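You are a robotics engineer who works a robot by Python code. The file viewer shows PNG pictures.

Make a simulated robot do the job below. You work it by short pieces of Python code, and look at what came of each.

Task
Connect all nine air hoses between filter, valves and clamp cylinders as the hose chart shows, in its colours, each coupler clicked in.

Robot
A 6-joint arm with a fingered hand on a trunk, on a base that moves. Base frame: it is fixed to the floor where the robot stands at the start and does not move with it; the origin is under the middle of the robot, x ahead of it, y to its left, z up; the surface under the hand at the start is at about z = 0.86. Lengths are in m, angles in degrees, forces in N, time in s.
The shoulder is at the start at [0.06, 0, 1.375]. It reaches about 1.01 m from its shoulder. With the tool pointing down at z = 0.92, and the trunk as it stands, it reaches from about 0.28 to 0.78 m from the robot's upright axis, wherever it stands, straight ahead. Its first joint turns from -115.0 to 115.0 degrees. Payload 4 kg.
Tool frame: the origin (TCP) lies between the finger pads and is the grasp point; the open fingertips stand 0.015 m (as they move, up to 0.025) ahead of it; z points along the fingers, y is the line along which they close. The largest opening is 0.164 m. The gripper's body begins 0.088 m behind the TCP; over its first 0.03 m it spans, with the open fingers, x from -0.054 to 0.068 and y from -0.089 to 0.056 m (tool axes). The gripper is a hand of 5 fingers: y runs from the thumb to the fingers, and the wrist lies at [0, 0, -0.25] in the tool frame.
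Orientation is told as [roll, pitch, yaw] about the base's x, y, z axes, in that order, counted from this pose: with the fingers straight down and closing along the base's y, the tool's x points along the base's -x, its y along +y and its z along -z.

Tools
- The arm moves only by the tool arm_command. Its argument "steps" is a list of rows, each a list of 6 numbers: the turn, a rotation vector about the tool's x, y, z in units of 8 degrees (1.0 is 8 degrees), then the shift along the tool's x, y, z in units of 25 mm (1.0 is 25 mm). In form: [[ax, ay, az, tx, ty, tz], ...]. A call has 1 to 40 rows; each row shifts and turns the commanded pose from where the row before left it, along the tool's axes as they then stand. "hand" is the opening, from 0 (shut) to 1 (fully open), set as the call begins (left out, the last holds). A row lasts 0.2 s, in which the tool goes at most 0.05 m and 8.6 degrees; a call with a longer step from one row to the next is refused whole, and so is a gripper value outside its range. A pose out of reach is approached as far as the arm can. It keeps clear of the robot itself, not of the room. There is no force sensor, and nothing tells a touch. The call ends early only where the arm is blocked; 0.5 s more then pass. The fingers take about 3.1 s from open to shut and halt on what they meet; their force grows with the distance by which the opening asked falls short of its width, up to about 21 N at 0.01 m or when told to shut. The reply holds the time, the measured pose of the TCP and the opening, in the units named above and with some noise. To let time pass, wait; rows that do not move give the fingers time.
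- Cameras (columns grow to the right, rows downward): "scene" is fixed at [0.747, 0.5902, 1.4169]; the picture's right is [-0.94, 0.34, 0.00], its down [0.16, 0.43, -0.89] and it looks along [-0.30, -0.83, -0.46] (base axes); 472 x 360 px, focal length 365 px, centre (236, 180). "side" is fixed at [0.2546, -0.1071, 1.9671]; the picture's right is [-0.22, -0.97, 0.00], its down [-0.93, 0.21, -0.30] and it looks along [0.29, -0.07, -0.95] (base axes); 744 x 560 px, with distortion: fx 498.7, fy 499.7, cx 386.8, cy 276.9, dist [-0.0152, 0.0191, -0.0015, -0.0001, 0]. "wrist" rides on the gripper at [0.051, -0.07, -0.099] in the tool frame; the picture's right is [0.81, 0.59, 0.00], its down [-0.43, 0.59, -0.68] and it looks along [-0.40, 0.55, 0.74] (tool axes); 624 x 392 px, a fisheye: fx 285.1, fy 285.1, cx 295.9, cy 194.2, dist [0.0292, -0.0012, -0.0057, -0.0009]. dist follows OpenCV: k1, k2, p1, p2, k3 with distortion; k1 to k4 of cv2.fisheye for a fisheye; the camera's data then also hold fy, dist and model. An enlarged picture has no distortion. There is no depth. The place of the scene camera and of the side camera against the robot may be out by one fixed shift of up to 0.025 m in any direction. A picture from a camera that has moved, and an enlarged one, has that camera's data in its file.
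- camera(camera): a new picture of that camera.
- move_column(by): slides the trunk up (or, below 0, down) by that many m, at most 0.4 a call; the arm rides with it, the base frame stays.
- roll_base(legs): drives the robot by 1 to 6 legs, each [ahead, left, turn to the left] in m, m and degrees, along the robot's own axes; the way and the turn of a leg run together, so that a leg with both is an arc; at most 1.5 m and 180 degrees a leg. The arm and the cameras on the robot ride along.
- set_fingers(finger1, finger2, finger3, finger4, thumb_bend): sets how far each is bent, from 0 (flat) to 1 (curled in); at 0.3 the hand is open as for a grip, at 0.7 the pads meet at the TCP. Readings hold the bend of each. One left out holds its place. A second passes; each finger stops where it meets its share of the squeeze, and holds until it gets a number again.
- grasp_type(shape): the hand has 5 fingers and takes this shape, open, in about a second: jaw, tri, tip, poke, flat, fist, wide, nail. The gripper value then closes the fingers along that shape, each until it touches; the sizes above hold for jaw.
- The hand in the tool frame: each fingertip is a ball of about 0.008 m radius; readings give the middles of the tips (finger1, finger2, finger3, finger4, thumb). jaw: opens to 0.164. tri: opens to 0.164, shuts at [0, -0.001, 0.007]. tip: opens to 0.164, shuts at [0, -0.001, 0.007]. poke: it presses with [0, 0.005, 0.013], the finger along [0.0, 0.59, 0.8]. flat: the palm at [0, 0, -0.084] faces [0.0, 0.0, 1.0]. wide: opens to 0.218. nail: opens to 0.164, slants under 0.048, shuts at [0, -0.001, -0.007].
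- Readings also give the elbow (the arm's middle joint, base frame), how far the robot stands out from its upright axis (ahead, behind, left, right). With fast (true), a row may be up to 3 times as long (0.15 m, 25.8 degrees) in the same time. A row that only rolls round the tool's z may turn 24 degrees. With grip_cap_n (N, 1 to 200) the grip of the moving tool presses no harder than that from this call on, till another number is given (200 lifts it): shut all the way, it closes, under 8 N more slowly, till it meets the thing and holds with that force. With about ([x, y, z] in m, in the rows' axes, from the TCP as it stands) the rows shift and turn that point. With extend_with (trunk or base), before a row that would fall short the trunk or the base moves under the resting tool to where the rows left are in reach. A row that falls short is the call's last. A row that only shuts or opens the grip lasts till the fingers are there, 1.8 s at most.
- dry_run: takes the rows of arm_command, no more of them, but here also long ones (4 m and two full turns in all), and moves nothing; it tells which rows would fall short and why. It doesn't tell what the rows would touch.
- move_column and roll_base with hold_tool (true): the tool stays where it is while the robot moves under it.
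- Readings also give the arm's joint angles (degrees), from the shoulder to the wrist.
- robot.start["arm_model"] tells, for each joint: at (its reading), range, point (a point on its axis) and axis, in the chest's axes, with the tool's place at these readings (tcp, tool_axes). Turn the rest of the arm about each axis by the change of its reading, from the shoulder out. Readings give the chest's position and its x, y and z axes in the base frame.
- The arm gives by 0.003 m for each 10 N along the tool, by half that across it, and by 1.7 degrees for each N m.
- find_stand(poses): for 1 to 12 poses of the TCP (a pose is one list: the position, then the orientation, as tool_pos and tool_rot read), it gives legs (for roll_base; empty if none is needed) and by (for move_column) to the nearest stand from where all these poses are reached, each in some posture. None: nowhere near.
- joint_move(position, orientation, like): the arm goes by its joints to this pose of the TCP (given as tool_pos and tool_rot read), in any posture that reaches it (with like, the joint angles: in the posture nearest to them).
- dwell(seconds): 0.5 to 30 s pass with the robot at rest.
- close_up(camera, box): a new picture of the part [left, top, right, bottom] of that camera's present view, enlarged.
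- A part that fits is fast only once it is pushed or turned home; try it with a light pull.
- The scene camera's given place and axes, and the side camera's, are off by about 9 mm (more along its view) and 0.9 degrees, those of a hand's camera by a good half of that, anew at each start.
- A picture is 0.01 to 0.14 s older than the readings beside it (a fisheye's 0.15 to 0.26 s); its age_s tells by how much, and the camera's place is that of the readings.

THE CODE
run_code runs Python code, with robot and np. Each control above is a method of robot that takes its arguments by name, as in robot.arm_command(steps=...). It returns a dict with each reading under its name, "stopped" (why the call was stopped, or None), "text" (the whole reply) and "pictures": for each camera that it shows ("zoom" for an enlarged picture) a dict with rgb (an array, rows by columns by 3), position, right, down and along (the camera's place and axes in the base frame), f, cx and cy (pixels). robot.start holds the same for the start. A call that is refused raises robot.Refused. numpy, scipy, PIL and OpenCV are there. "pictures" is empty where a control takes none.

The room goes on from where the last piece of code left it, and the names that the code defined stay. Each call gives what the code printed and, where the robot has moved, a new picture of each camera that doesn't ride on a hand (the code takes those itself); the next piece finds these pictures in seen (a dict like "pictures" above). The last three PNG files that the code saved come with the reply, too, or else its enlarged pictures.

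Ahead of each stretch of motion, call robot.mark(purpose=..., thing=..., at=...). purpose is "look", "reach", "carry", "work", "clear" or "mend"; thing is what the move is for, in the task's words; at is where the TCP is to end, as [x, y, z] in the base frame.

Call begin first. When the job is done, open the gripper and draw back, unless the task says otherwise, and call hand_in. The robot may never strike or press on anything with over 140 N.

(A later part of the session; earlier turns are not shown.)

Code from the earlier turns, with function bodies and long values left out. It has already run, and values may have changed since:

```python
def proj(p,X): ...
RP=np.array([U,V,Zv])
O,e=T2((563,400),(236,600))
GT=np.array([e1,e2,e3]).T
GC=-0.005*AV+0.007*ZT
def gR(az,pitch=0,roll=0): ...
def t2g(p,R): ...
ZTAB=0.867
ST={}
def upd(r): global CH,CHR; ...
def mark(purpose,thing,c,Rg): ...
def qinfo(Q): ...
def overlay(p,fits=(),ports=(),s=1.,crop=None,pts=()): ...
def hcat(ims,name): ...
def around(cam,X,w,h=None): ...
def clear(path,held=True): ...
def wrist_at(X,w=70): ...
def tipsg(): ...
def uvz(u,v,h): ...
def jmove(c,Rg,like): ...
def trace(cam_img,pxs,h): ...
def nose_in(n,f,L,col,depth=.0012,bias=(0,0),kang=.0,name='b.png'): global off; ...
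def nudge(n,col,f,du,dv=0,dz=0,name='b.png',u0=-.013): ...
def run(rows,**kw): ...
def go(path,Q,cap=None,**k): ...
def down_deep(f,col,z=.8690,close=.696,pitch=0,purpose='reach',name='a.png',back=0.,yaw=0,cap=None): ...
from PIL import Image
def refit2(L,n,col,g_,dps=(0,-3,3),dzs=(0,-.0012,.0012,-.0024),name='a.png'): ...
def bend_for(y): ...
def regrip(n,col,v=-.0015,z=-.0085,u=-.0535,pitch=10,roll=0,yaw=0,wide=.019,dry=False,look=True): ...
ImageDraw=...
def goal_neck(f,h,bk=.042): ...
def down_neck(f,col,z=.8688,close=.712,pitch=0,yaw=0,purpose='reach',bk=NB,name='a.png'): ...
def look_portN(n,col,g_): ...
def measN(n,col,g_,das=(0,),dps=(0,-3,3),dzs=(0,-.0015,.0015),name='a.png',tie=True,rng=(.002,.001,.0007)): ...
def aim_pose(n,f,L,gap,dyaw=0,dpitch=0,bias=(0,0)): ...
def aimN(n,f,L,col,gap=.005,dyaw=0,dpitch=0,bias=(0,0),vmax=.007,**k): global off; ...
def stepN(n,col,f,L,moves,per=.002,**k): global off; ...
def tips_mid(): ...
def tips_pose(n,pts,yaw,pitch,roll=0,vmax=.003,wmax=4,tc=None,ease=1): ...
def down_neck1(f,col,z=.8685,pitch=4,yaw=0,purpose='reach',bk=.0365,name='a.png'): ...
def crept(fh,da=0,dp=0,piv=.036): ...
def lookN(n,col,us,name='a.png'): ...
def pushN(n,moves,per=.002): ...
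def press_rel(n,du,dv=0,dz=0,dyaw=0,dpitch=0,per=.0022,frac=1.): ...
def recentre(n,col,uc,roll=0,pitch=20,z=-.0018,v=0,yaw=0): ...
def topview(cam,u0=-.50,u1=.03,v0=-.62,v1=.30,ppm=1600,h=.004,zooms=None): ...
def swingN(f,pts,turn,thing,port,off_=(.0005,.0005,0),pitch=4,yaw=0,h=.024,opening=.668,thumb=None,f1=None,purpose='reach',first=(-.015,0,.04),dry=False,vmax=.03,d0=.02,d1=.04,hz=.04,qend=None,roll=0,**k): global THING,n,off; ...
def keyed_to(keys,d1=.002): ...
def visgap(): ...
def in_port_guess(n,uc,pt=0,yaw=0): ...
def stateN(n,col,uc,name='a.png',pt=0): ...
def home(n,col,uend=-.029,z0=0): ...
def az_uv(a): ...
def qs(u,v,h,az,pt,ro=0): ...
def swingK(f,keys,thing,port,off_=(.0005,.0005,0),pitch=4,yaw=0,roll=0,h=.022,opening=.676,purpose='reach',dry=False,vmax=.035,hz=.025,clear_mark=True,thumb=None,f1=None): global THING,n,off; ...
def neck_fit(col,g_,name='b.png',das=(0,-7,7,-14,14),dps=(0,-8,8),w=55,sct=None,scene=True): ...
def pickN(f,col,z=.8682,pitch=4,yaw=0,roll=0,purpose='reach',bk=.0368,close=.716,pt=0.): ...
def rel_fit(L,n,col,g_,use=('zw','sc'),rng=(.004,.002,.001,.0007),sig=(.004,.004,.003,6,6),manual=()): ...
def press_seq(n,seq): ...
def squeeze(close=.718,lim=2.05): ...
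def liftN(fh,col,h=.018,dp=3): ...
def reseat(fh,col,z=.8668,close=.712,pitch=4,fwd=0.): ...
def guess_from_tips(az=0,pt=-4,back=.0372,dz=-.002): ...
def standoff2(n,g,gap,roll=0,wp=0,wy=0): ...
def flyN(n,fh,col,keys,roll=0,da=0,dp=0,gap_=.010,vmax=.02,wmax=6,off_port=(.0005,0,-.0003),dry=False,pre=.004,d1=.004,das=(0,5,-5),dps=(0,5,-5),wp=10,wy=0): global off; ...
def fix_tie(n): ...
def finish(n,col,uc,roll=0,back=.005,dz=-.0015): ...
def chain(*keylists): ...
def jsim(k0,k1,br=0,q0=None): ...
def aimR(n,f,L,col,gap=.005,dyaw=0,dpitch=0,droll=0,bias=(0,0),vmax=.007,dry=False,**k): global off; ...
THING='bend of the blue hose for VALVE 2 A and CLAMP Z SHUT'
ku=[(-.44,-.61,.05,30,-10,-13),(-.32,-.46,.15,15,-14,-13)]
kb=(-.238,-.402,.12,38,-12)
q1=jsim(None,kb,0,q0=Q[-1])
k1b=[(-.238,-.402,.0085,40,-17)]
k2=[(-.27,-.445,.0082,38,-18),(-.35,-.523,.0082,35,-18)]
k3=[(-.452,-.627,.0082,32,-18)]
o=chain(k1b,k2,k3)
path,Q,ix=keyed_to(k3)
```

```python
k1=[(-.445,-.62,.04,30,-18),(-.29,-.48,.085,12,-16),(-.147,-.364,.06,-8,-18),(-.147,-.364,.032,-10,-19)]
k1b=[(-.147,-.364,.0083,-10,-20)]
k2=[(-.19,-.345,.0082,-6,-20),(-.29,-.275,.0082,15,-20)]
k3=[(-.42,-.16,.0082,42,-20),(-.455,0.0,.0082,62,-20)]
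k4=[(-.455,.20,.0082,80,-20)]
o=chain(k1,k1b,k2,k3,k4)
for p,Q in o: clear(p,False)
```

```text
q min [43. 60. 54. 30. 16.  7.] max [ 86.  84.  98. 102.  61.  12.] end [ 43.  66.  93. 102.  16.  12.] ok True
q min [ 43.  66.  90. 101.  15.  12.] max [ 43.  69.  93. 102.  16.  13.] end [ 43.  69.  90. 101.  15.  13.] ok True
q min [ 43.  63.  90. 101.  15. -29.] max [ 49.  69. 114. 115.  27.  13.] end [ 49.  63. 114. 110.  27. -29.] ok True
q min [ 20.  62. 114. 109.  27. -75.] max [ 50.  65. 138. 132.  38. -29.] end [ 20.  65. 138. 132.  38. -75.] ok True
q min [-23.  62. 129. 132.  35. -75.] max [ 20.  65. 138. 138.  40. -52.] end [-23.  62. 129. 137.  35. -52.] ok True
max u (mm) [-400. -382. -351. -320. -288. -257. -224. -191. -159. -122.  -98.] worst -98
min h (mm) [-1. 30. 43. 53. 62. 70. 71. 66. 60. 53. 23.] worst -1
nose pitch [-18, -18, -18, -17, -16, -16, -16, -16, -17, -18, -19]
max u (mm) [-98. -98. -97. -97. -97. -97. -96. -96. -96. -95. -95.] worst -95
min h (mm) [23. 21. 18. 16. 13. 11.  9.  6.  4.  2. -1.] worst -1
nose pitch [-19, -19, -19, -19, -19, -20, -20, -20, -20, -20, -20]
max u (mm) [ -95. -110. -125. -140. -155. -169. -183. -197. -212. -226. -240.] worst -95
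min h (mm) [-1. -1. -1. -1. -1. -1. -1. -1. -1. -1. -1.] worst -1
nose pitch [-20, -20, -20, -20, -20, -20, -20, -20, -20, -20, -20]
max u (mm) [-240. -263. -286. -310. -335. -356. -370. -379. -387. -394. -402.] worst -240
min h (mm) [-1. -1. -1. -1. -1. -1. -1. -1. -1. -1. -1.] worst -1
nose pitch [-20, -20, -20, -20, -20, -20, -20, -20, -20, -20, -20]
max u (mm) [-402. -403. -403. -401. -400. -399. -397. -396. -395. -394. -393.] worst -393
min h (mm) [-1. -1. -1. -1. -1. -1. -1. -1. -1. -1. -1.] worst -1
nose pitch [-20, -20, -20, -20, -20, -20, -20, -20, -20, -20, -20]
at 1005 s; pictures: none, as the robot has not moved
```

```python
THING='bend of the blue hose for VALVE 4 A and CLAMP Y SHUT'
path,Q,ix=keyed_to(k1); mark('reach',THING,uvz(*k1b[0][:3]),gR(-10,-20)); go(path,Q,vmax=.035,wmax=8); tipsg()
Image.fromarray(robot.camera(camera='wrist')['pictures']['wrist']['rgb']).resize((1248,784),Image.BICUBIC).save('a.png')
zs=around('scene',uvz(-.147,-.364,.015),40); im=overlay(zs,s=2); D=ImageDraw.Draw(im)
cc,Rg=t2g(ST['p'],ST['R']); t=(ST['tips']-GC)@GT
for i in (1,3):
    X=cc+Rg@t[i]; X[2]=ZTAB; p=proj(zs,X[None])[0]*2; D.ellipse([p[0]-4,p[1]-4,p[0]+4,p[1]+4],outline=(255,0,0)); print(RP@(X-O))
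im.save('b.png')
```

```text
t 1008.0 pinch [ 0.5578 -0.3792  0.8925] err(mm,g-frame) [ 0.4  0.9 -0.5] rot [0.   0.07 0.05] q [ 43.5  65.4  93.3 102.3  15.9  11.2]
  f2 [ -0.6 -14.1   0.3] f4 [ 0.3 13.1  1.1] [0.6, 0.67, 1.0, 0.67, 0.6]
[-0.1474 -0.3772 -0.1225]
[-0.146  -0.35   -0.1225]
at 1008 s; pictures: scene, side, a.png, b.png
```

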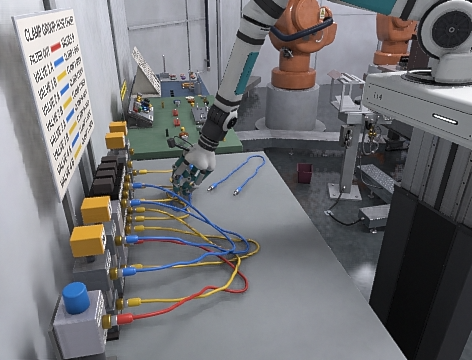

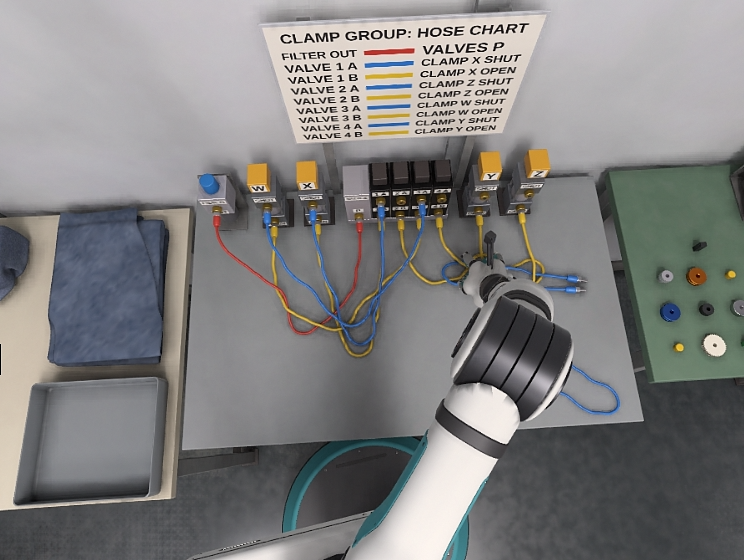

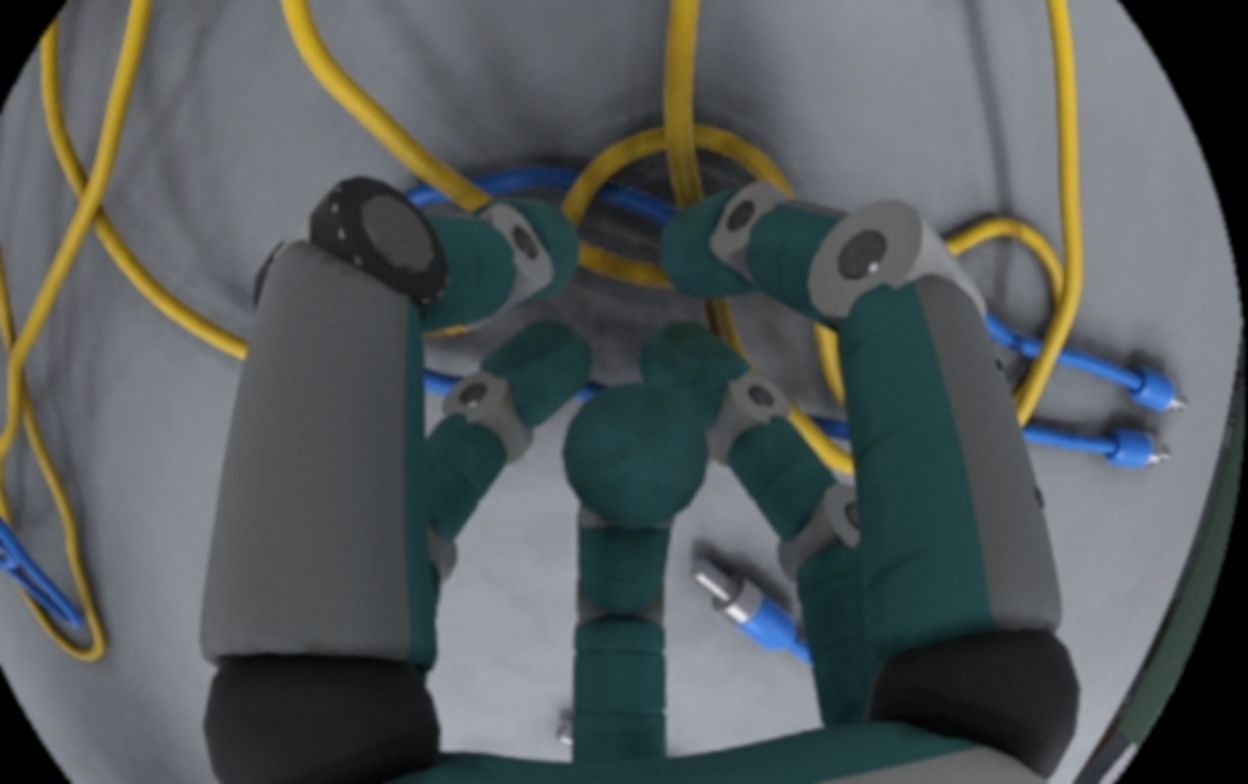

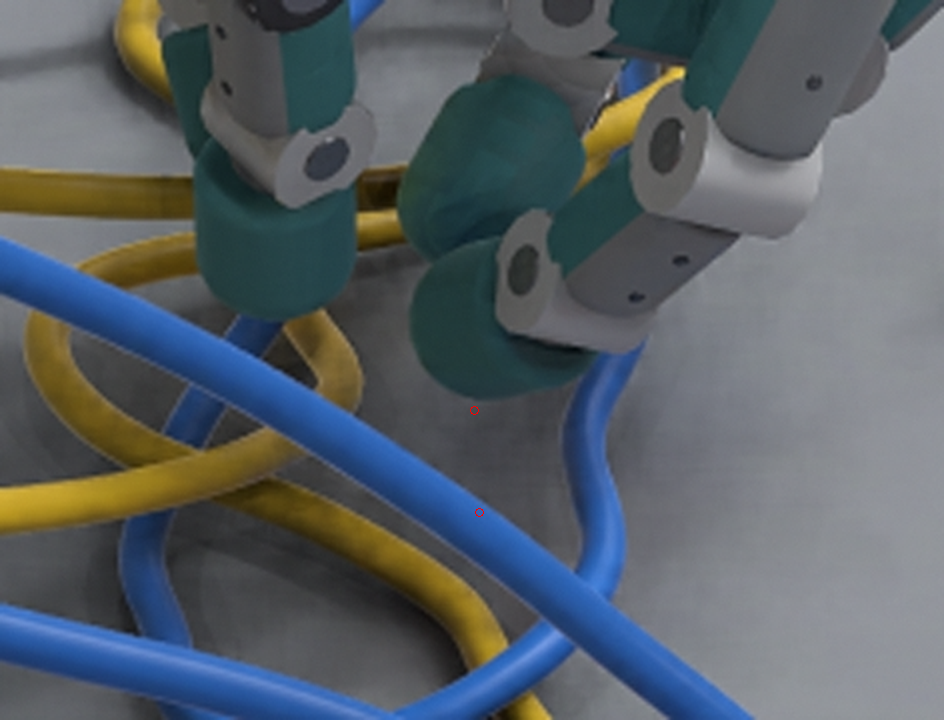

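```python
k1b=[(-.1465,-.361,.0083,-10,-20)]
k2=[(-.19,-.343,.0082,-6,-20),(-.29,-.275,.0082,15,-20)]
path,Q,ix=keyed_to(k1b); go(path,Q,vmax=.010,wmax=6,ease=1)
mark('work',THING+', drawn out from under the others',uvz(-.455,.2,.008),gR(80,-20))
path,Q,ix=keyed_to(k2); go(path,Q,vmax=.012,wmax=6,ease=2); tipsg()
topview('side',-.52,.03,-.72,.0,1500).save('c.png')
topview('scene',-.52,.03,-.72,.0,1300).save('b.png')
Image.fromarray(robot.camera(camera='wrist')['pictures']['wrist']['rgb']).resize((1248,784),Image.BICUBIC).save('a.png')
```

```text
t 1009.1 pinch [ 0.5594 -0.3759  0.8698] err(mm,g-frame) [0.5 1.4 0.7] rot [0.23 0.07 0.35] q [ 43.   68.6  90.4 101.1  15.3  12.6]
t 1012.6 pinch [ 0.4326 -0.2687  0.8696] err(mm,g-frame) [ 1.2 -0.4  0.8] rot [-0.06 -0.06  0.01] q [ 49.   62.5 114.2 110.6  26.8 -29.9]
  f2 [ -0.6 -14.1   0.3] f4 [ 0.4 11.1  1.7] [0.6, 0.67, 1.0, 0.69, 0.6]
at 1013 s; pictures: scene, side, c.png, b.png, a.png
```

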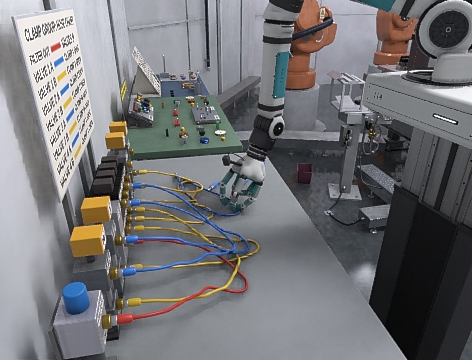

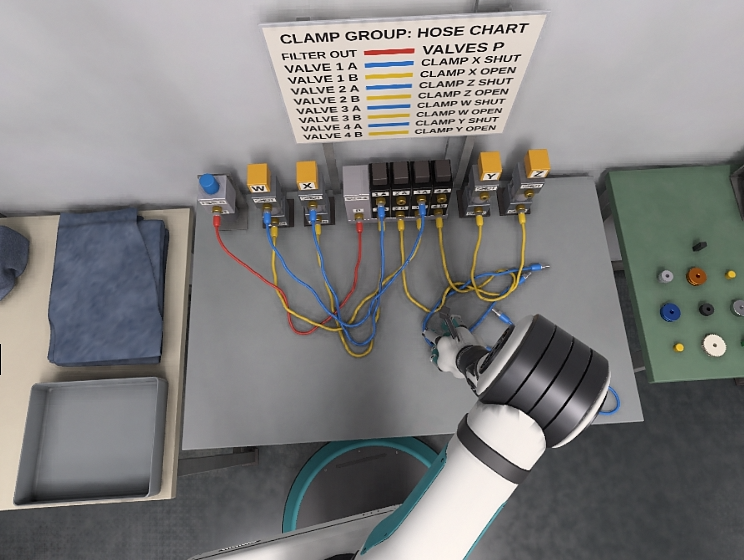

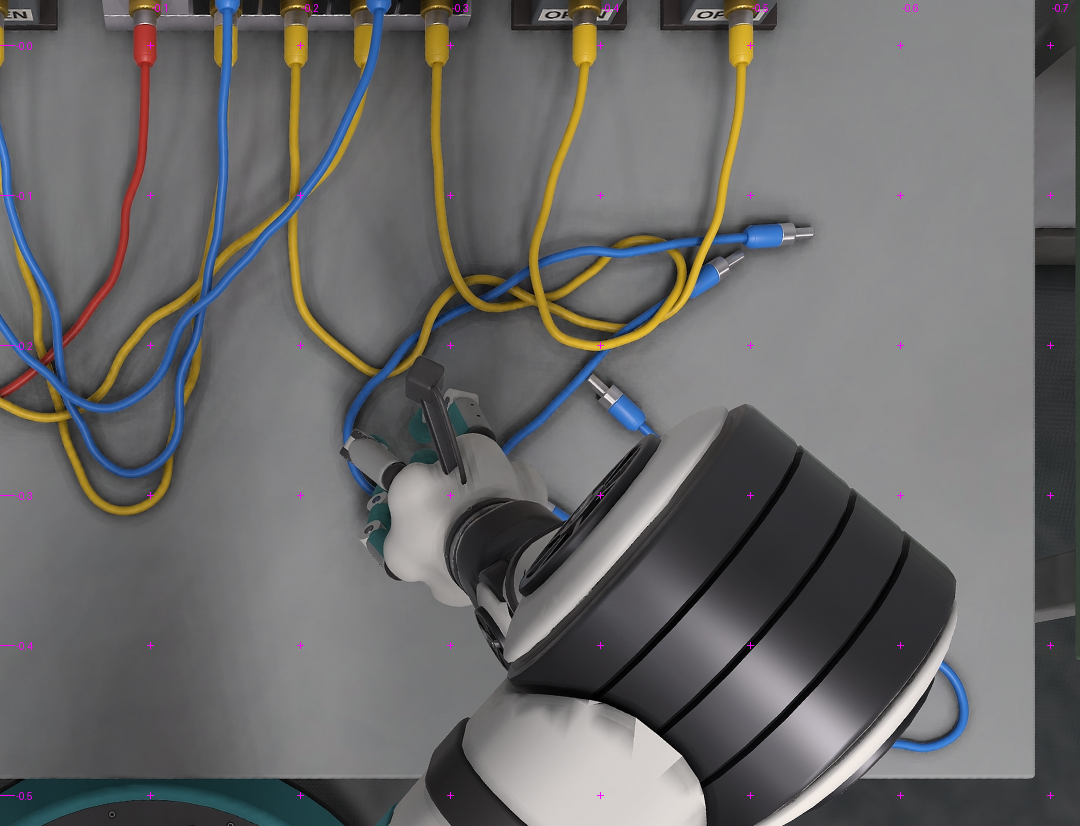

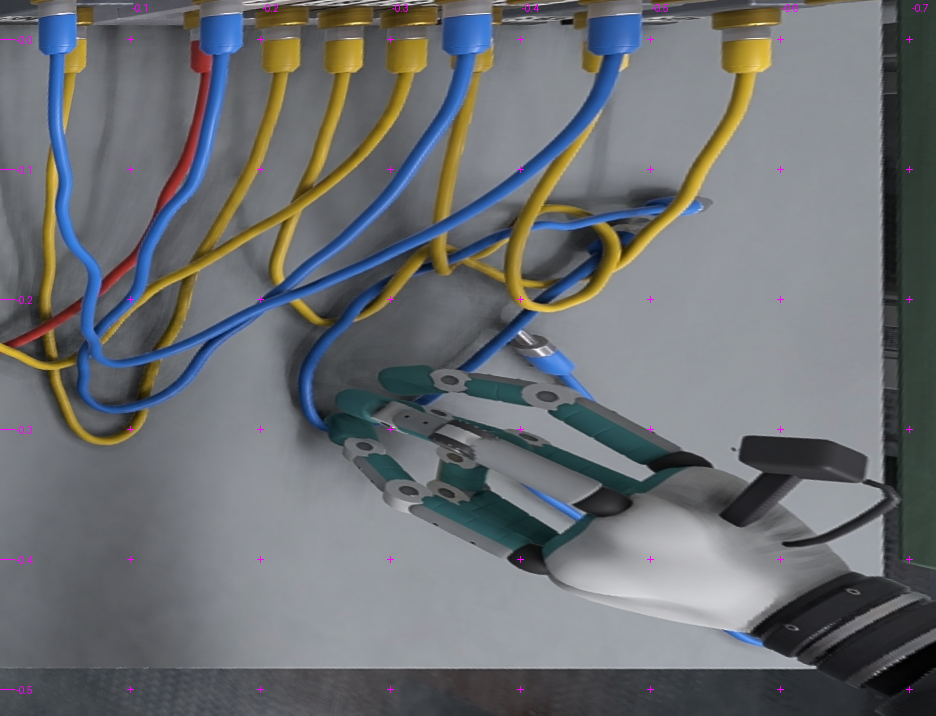

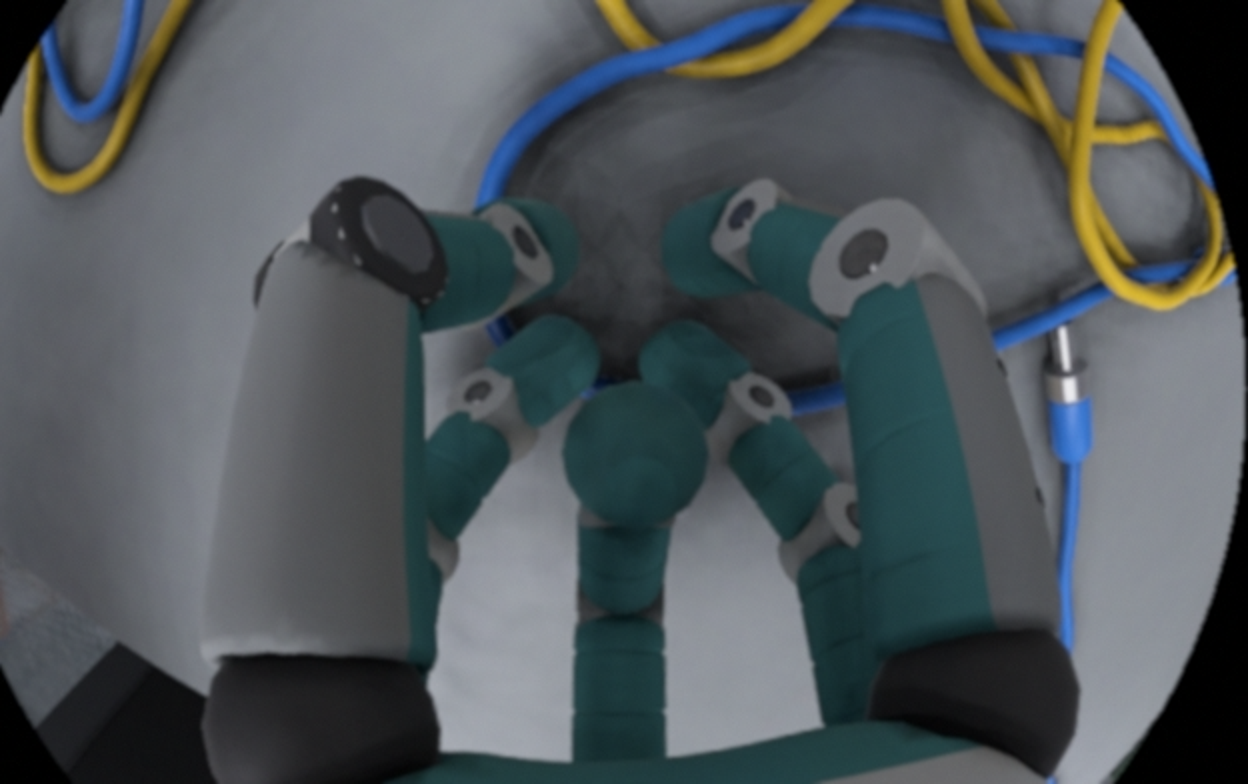

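```python
k3=[(-.345,-.205,.0082,30,-20),(-.415,-.11,.0082,46,-20)]
path,Q,ix=keyed_to(k3); qinfo(Q); go(path,Q,vmax=.011,wmax=6,ease=2); tipsg()
topview('side',-.52,.03,-.72,.1,1400).save('c.png')
topview('scene',-.52,.03,-.72,.1,1200).save('b.png')
Image.fromarray(robot.camera(camera='wrist')['pictures']['wrist']['rgb']).save('a.png')
```

```text
q min [ 41.  62. 114. 109.  27. -67.] max [ 49.  63. 133. 120.  33. -29.] end [ 41.  63. 133. 120.  33. -67.] ok True
t 1017.2 pinch [ 0.3375 -0.0844  0.8711] err(mm,g-frame) [ 1.4 -1.1  2.4] rot [-0.58 -0.31 -0.21] q [ 41.   62.7 133.4 120.4  33.2 -67.7]
  f2 [ -0.9 -12.8  -0.9] f4 [ 0.4 13.3  0. ] [0.6, 0.66, 1.0, 0.67, 0.6]
at 1019 s; pictures: scene, side, c.png, b.png, a.png
```

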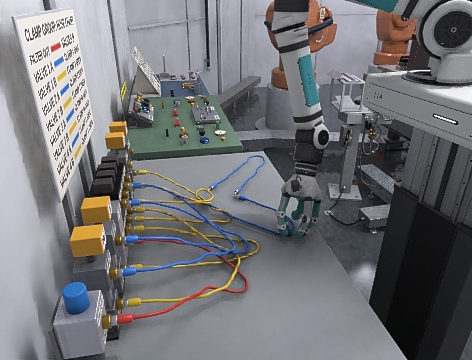

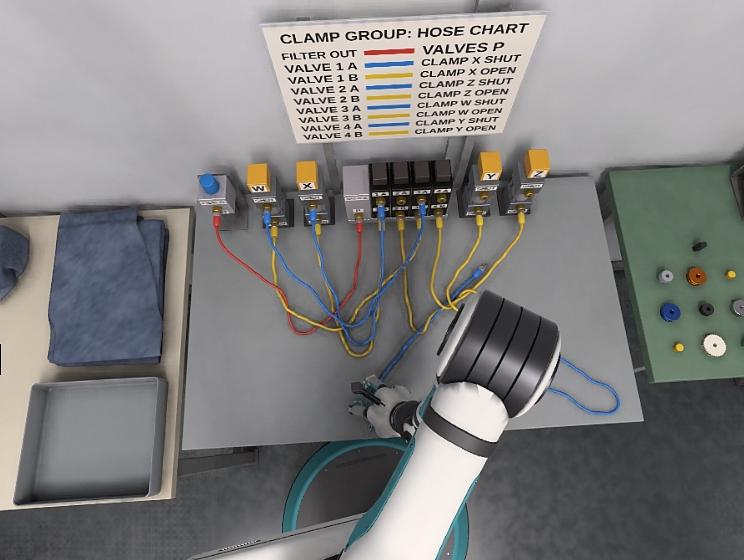

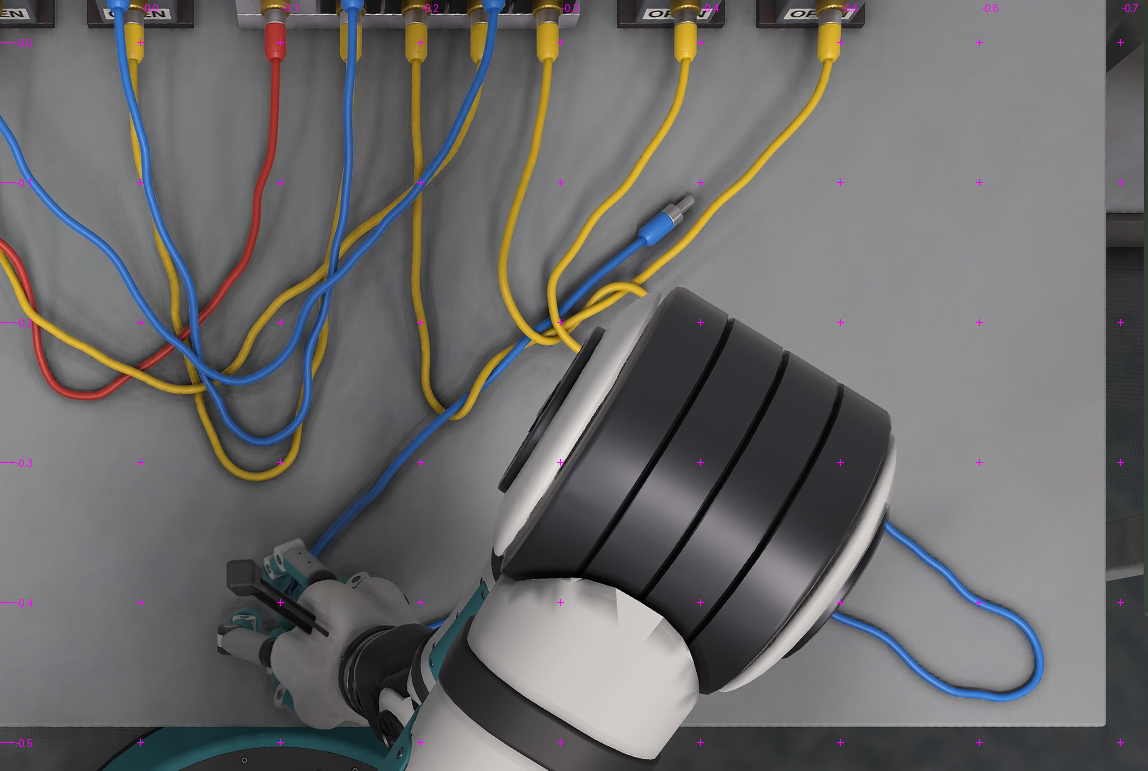

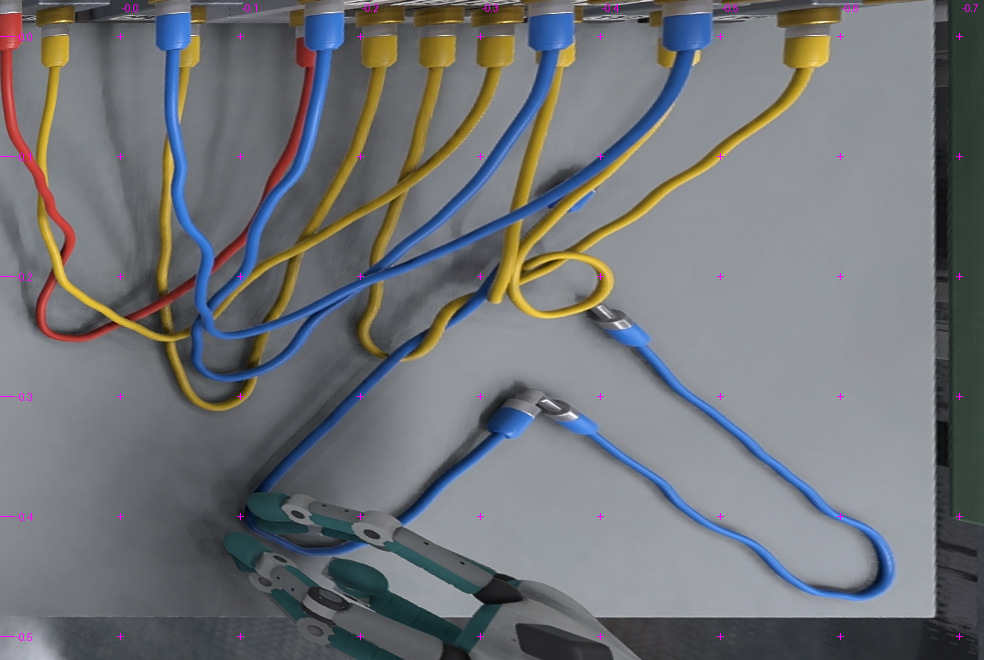

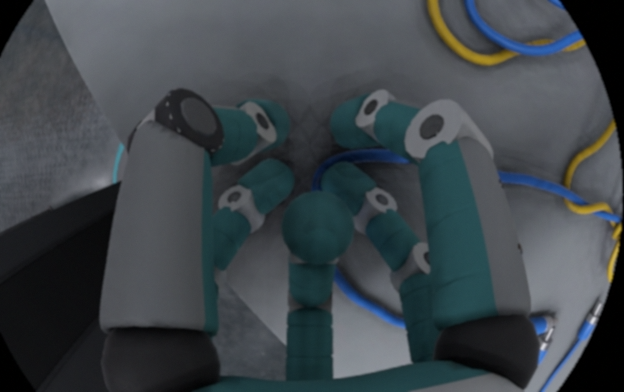

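```python
k4=[(-.44,-.05,.0078,52,-20),(-.448,.03,.0078,58,-20)]
path,Q,ix=keyed_to(k4); qinfo(Q); go(path,Q,vmax=.010,wmax=6,ease=2); tipsg()
topview('side',-.52,.03,-.72,.15,1300).save('c.png')
Image.fromarray(robot.camera(camera='wrist')['pictures']['wrist']['rgb']).save('a.png')
```

```text
q min [ 11.  63. 133. 120.  33. -74.] max [ 41.  65. 139. 140.  43. -67.] end [ 11.  65. 139. 140.  43. -70.] ok True
t 1022.5 pinch [0.3271 0.0573 0.8705] err(mm,g-frame) [-0.7 -1.6  1.5] rot [-0.26  0.34 -0.21] q [ 10.7  64.9 139.2 140.5  42.5 -70.9]
  f2 [ -0.4 -19.3  -1.5] f4 [-1.  13.   0.8] [0.6, 0.64, 1.0, 0.67, 0.6]
at 1023 s; pictures: scene, side, c.png, a.png
```

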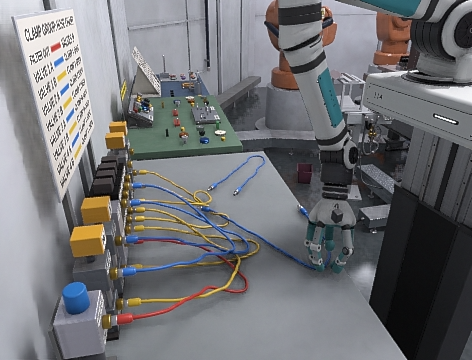

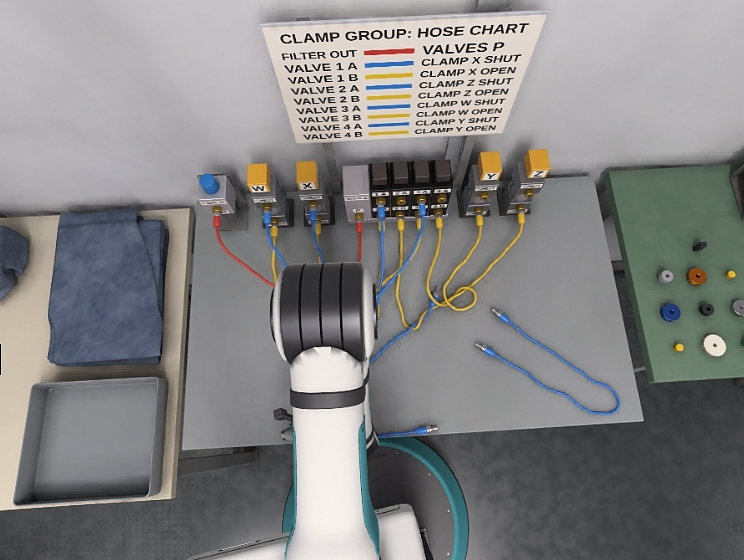

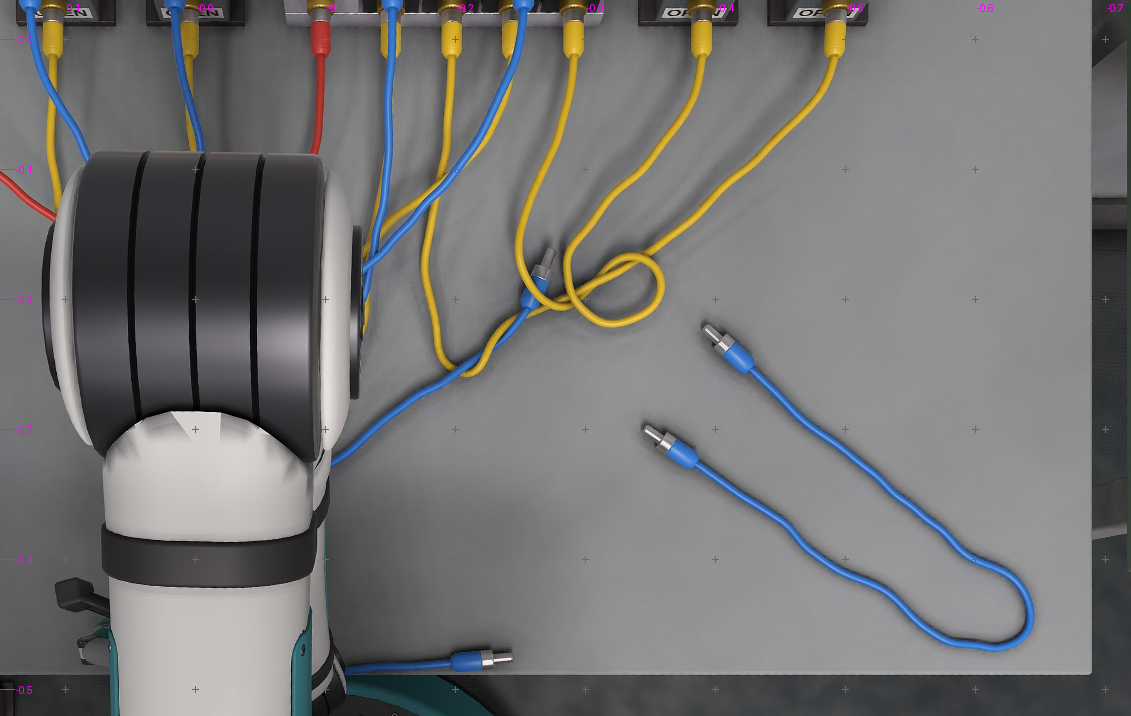

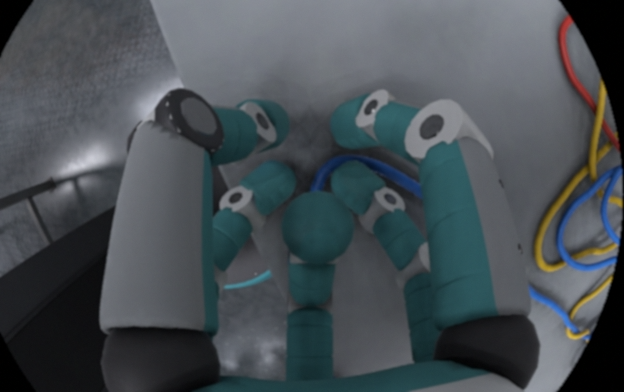

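```python
upd(robot.set_fingers(finger2=.694,finger4=.694)); tipsg()
k5=[(-.438,.05,.0078,80,-20),(-.428,.085,.0078,98,-20)]
path,Q,ix=keyed_to(k5); qinfo(Q); go(path,Q,vmax=.008,wmax=6,ease=2); tipsg()
topview('side',-.55,.03,-.55,.3,1300).save('c.png')
topview('scene',-.55,.03,-.55,.25,1200).save('b.png')
Image.fromarray(robot.camera(camera='wrist')['pictures']['wrist']['rgb']).save('a.png')
```

```text
f2 [  1.  -17.3  -2. ] f4 [2.  8.7 1.2] [0.6, 0.64, 1.0, 0.69, 0.6]
q min [  1.  62. 126.  97.  28. -71.] max [ 11.  66. 139. 139.  43. -54.] end [  1.  62. 126.  97.  28. -54.] ok True
t 1026.0 pinch [0.3531 0.1112 0.8698] err(mm,g-frame) [1.7 1.2 1.6] rot [0.26 0.07 0.26] q [  0.9  61.7 126.7  96.7  27.8 -53.6]
  f2 [-5.6 -2.8 -1.4] f4 [2.3 8.3 3.2] [0.6, 0.72, 1.0, 0.7, 0.6]
at 1035 s; pictures: scene, side, c.png, b.png, a.png
```

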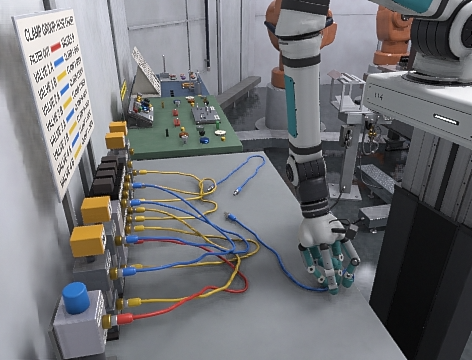

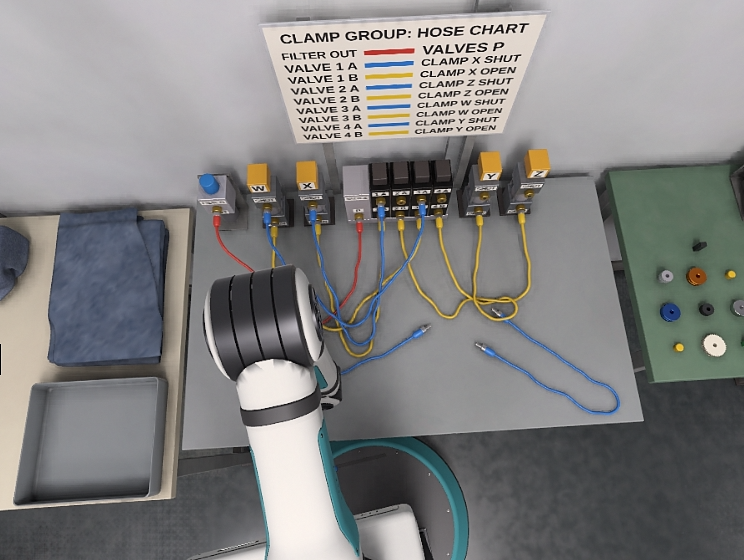

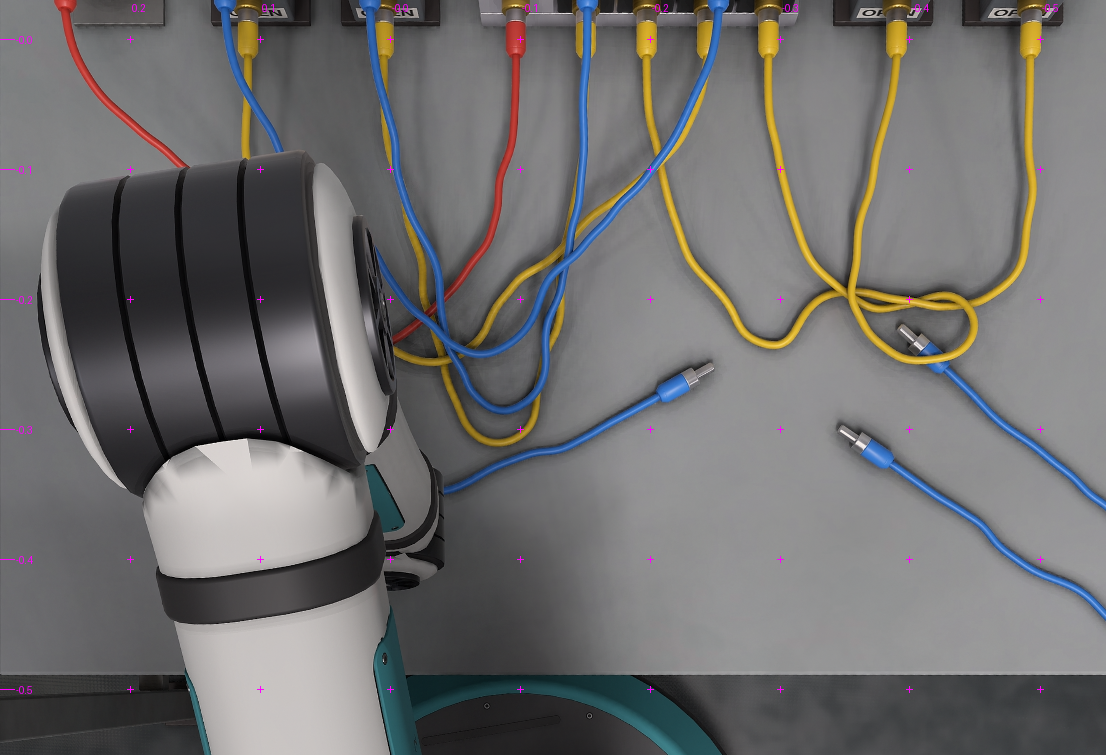

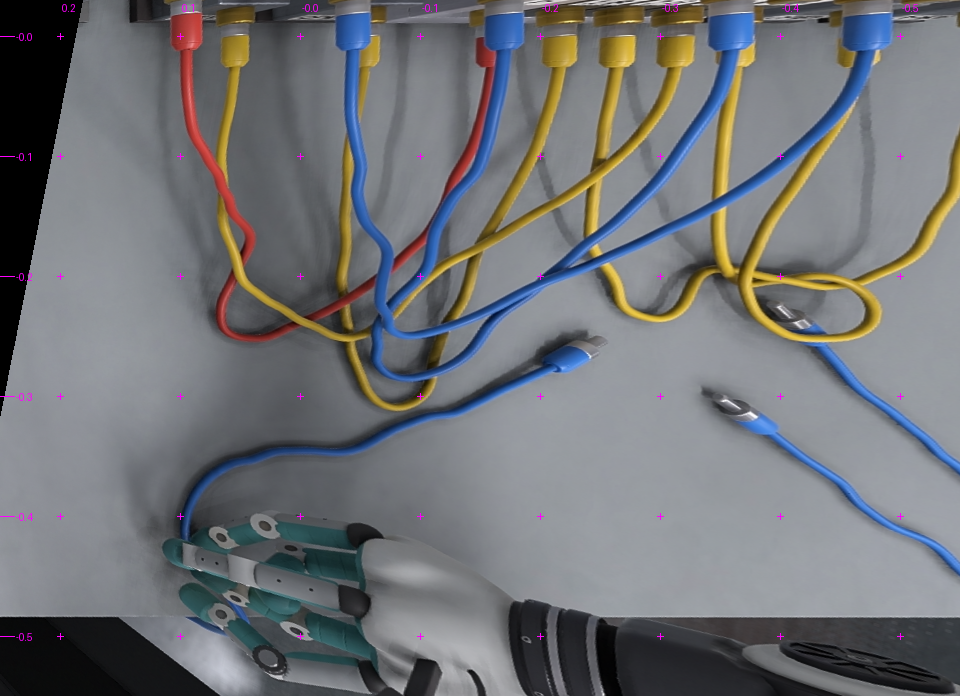

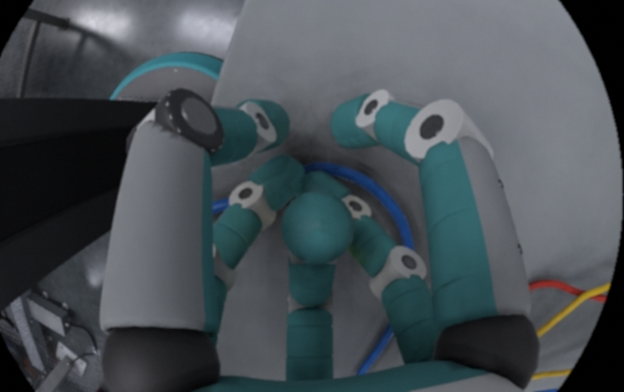

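```python
z1=around('scene',uvz(-.45,.07,-.0),50); z2=around('scene',uvz(-.50,.03,-.08),95)
hcat([overlay(z1,s=1.5),overlay(z2,s=1.5)],'a.png')
hcat([overlay(wrist_at(uvz(-.43,.08,.005),130),s=1.2),overlay(around('side',uvz(-.22,-.41,.01),40),s=1)],'b.png')
overlay(around('side',uvz(-.52,.03,-.05),80),s=1.2).save('c.png'); tipsg()
```

```text
f2 [-5.6 -2.8 -1.4] f4 [2.3 8.3 3.2] [0.6, 0.72, 1.0, 0.7, 0.6]
at 1036 s; pictures: a.png, b.png, c.png
```

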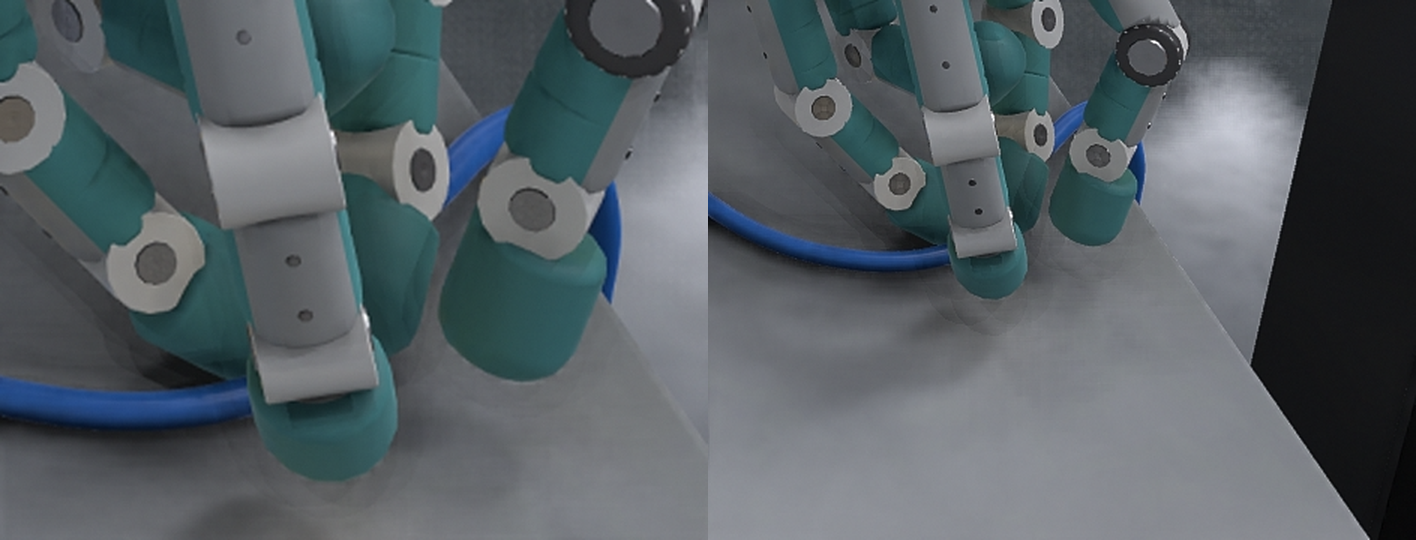

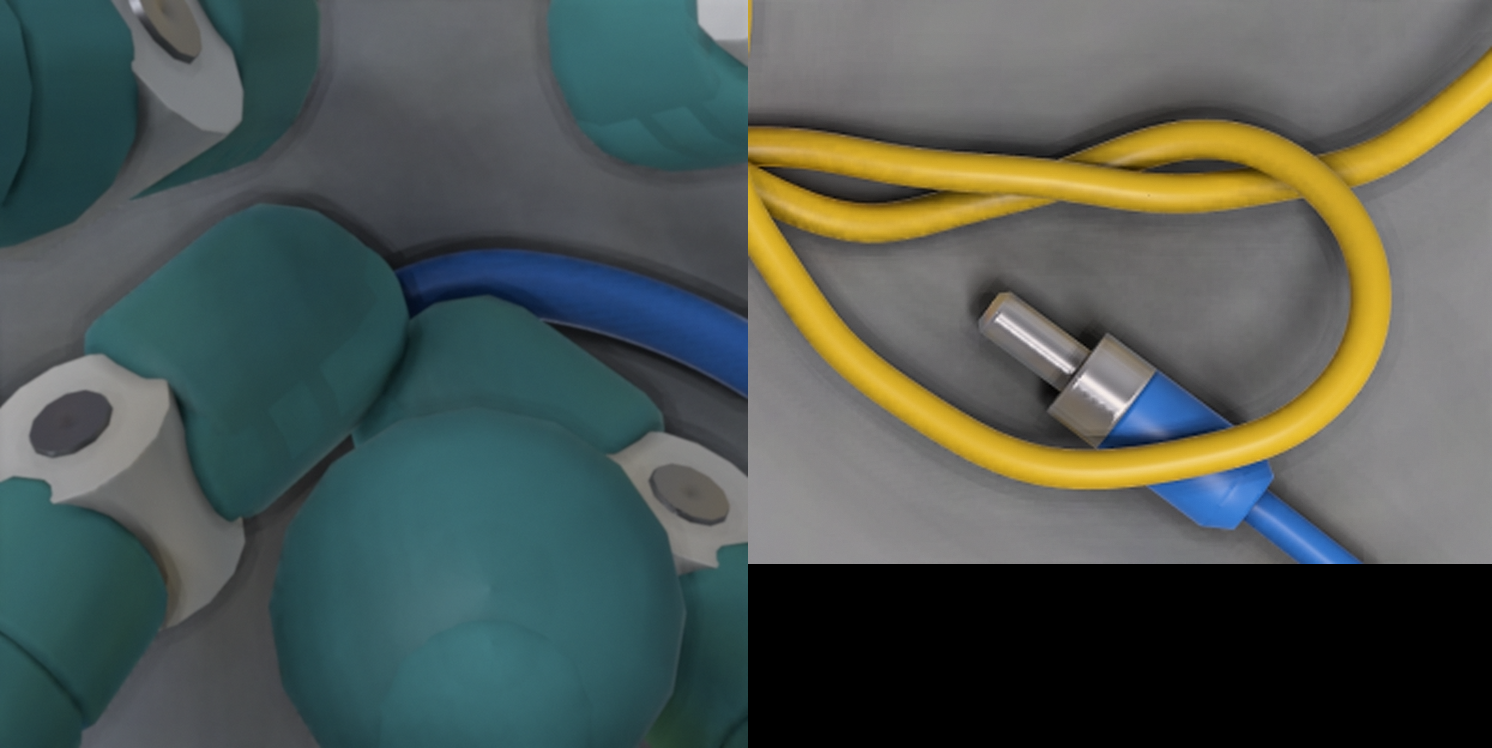

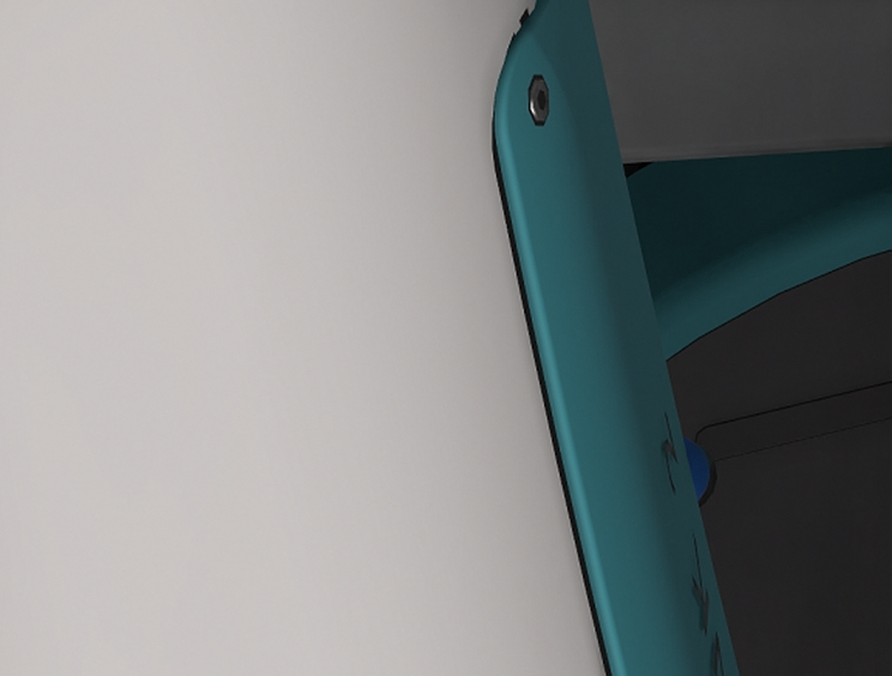

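```python
k6=[(-.345,.125,.0074,96,-20)]; k7=[(-.205,.19,.0074,92,-20)]
o=chain(k6,k7)
mark('mend','blue hose for VALVE 4 A, its end pulled back onto the bench',uvz(*k7[0][:3]),gR(92,-20))
path,Q,ix=keyed_to(k6); go(path,Q,vmax=.008,wmax=6,ease=2); tipsg()
z2=around('scene',uvz(-.42,.09,0),110); hcat([overlay(z2,s=1.6),Image.fromarray(robot.camera(camera='wrist')['pictures']['wrist']['rgb'])],'a.png')
```

```text
q min [ -3.  62. 114.  80.  28. -53.] max [  1.  63. 126.  96.  28. -28.] end [ -3.  63. 114.  80.  28. -28.] ok True
q min [ -6.  63.  87.  56.  28. -28.] max [ -3.  70. 114.  80.  34.   8.] end [-6. 70. 87. 56. 34.  8.] ok True
t 1038.8 pinch [0.4401 0.1369 0.8679] err(mm,g-frame) [2.4 2.8 0.3] rot [0.2  0.21 0.53] q [ -3.   62.5 114.1  79.5  28.3 -27.9]
  f2 [-4.7 -0.6 -1.1] f4 [ 2.3 10.4  4.7] [0.6, 0.72, 1.0, 0.69, 0.6]
at 1039 s; pictures: scene, side, a.png
```

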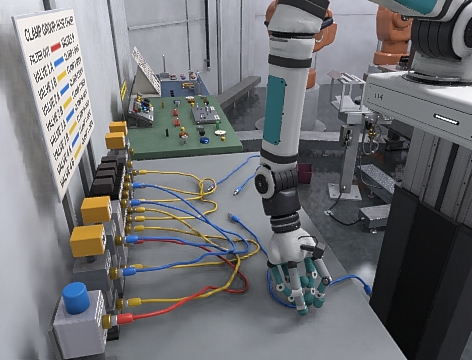

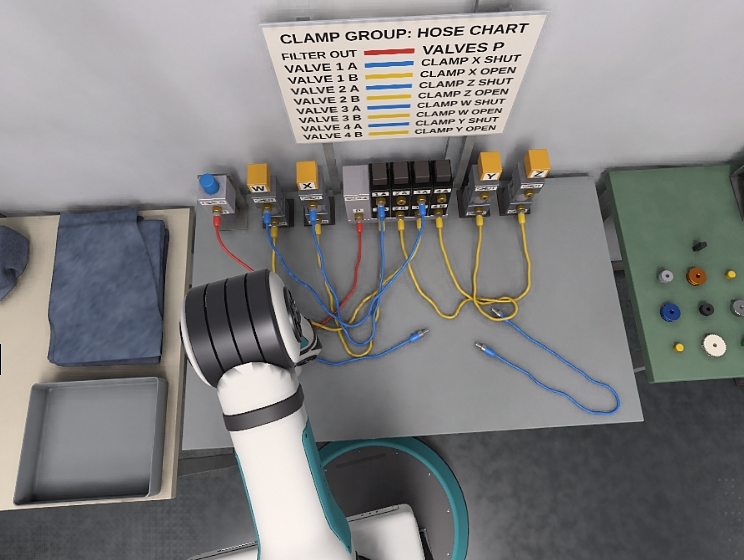

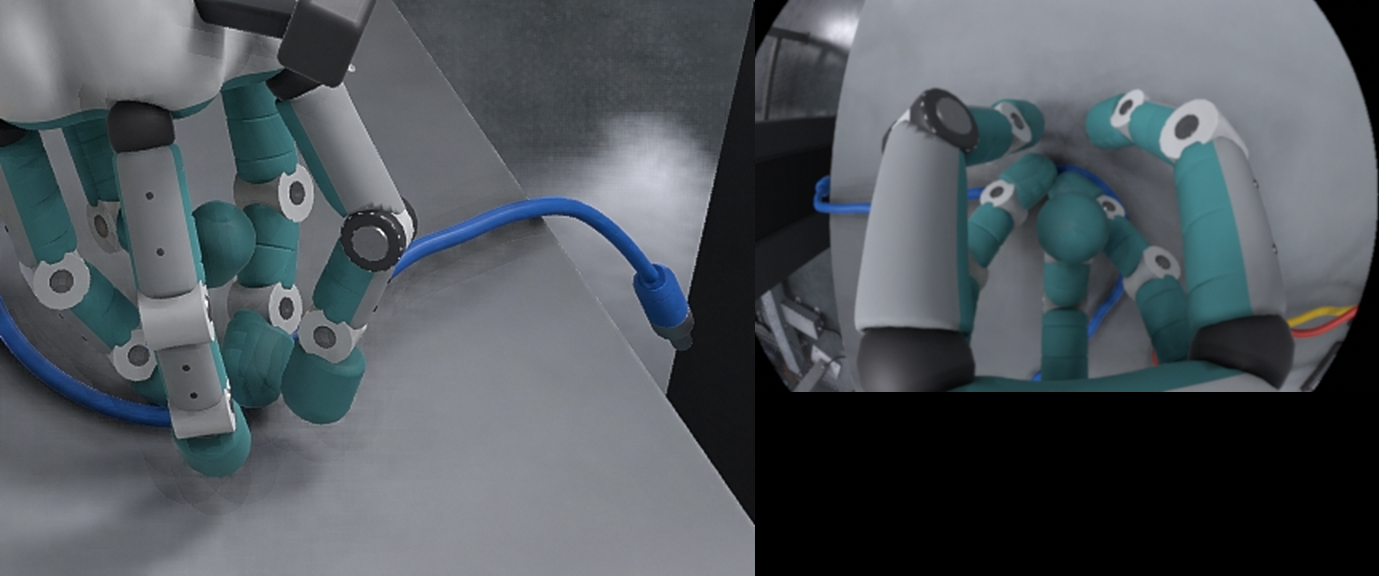

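```python
k7=[(-.215,.183,.0074,93,-20)]
path,Q,ix=keyed_to(k7); go(path,Q,vmax=.009,wmax=6,ease=2); tipsg()
z2=around('scene',uvz(-.36,.11,0),130); hcat([overlay(z2,s=1.6),Image.fromarray(robot.camera(camera='wrist')['pictures']['wrist']['rgb'])],'a.png')
topview('side',-.55,.03,-.55,.32,1300).save('c.png')
```

```text
t 1042.7 pinch [0.579  0.1727 0.8705] err(mm,g-frame) [1.4 1.8 2.7] rot [0.07 0.31 0.32] q [-6.2 69.  89.5 56.7 33.7  5.6]
  f2 [-4.7 -0.6 -1.1] f4 [ 4.4 11.3  3.7] [0.6, 0.72, 1.0, 0.69, 0.6]
at 1043 s; pictures: scene, side, a.png, c.png
```

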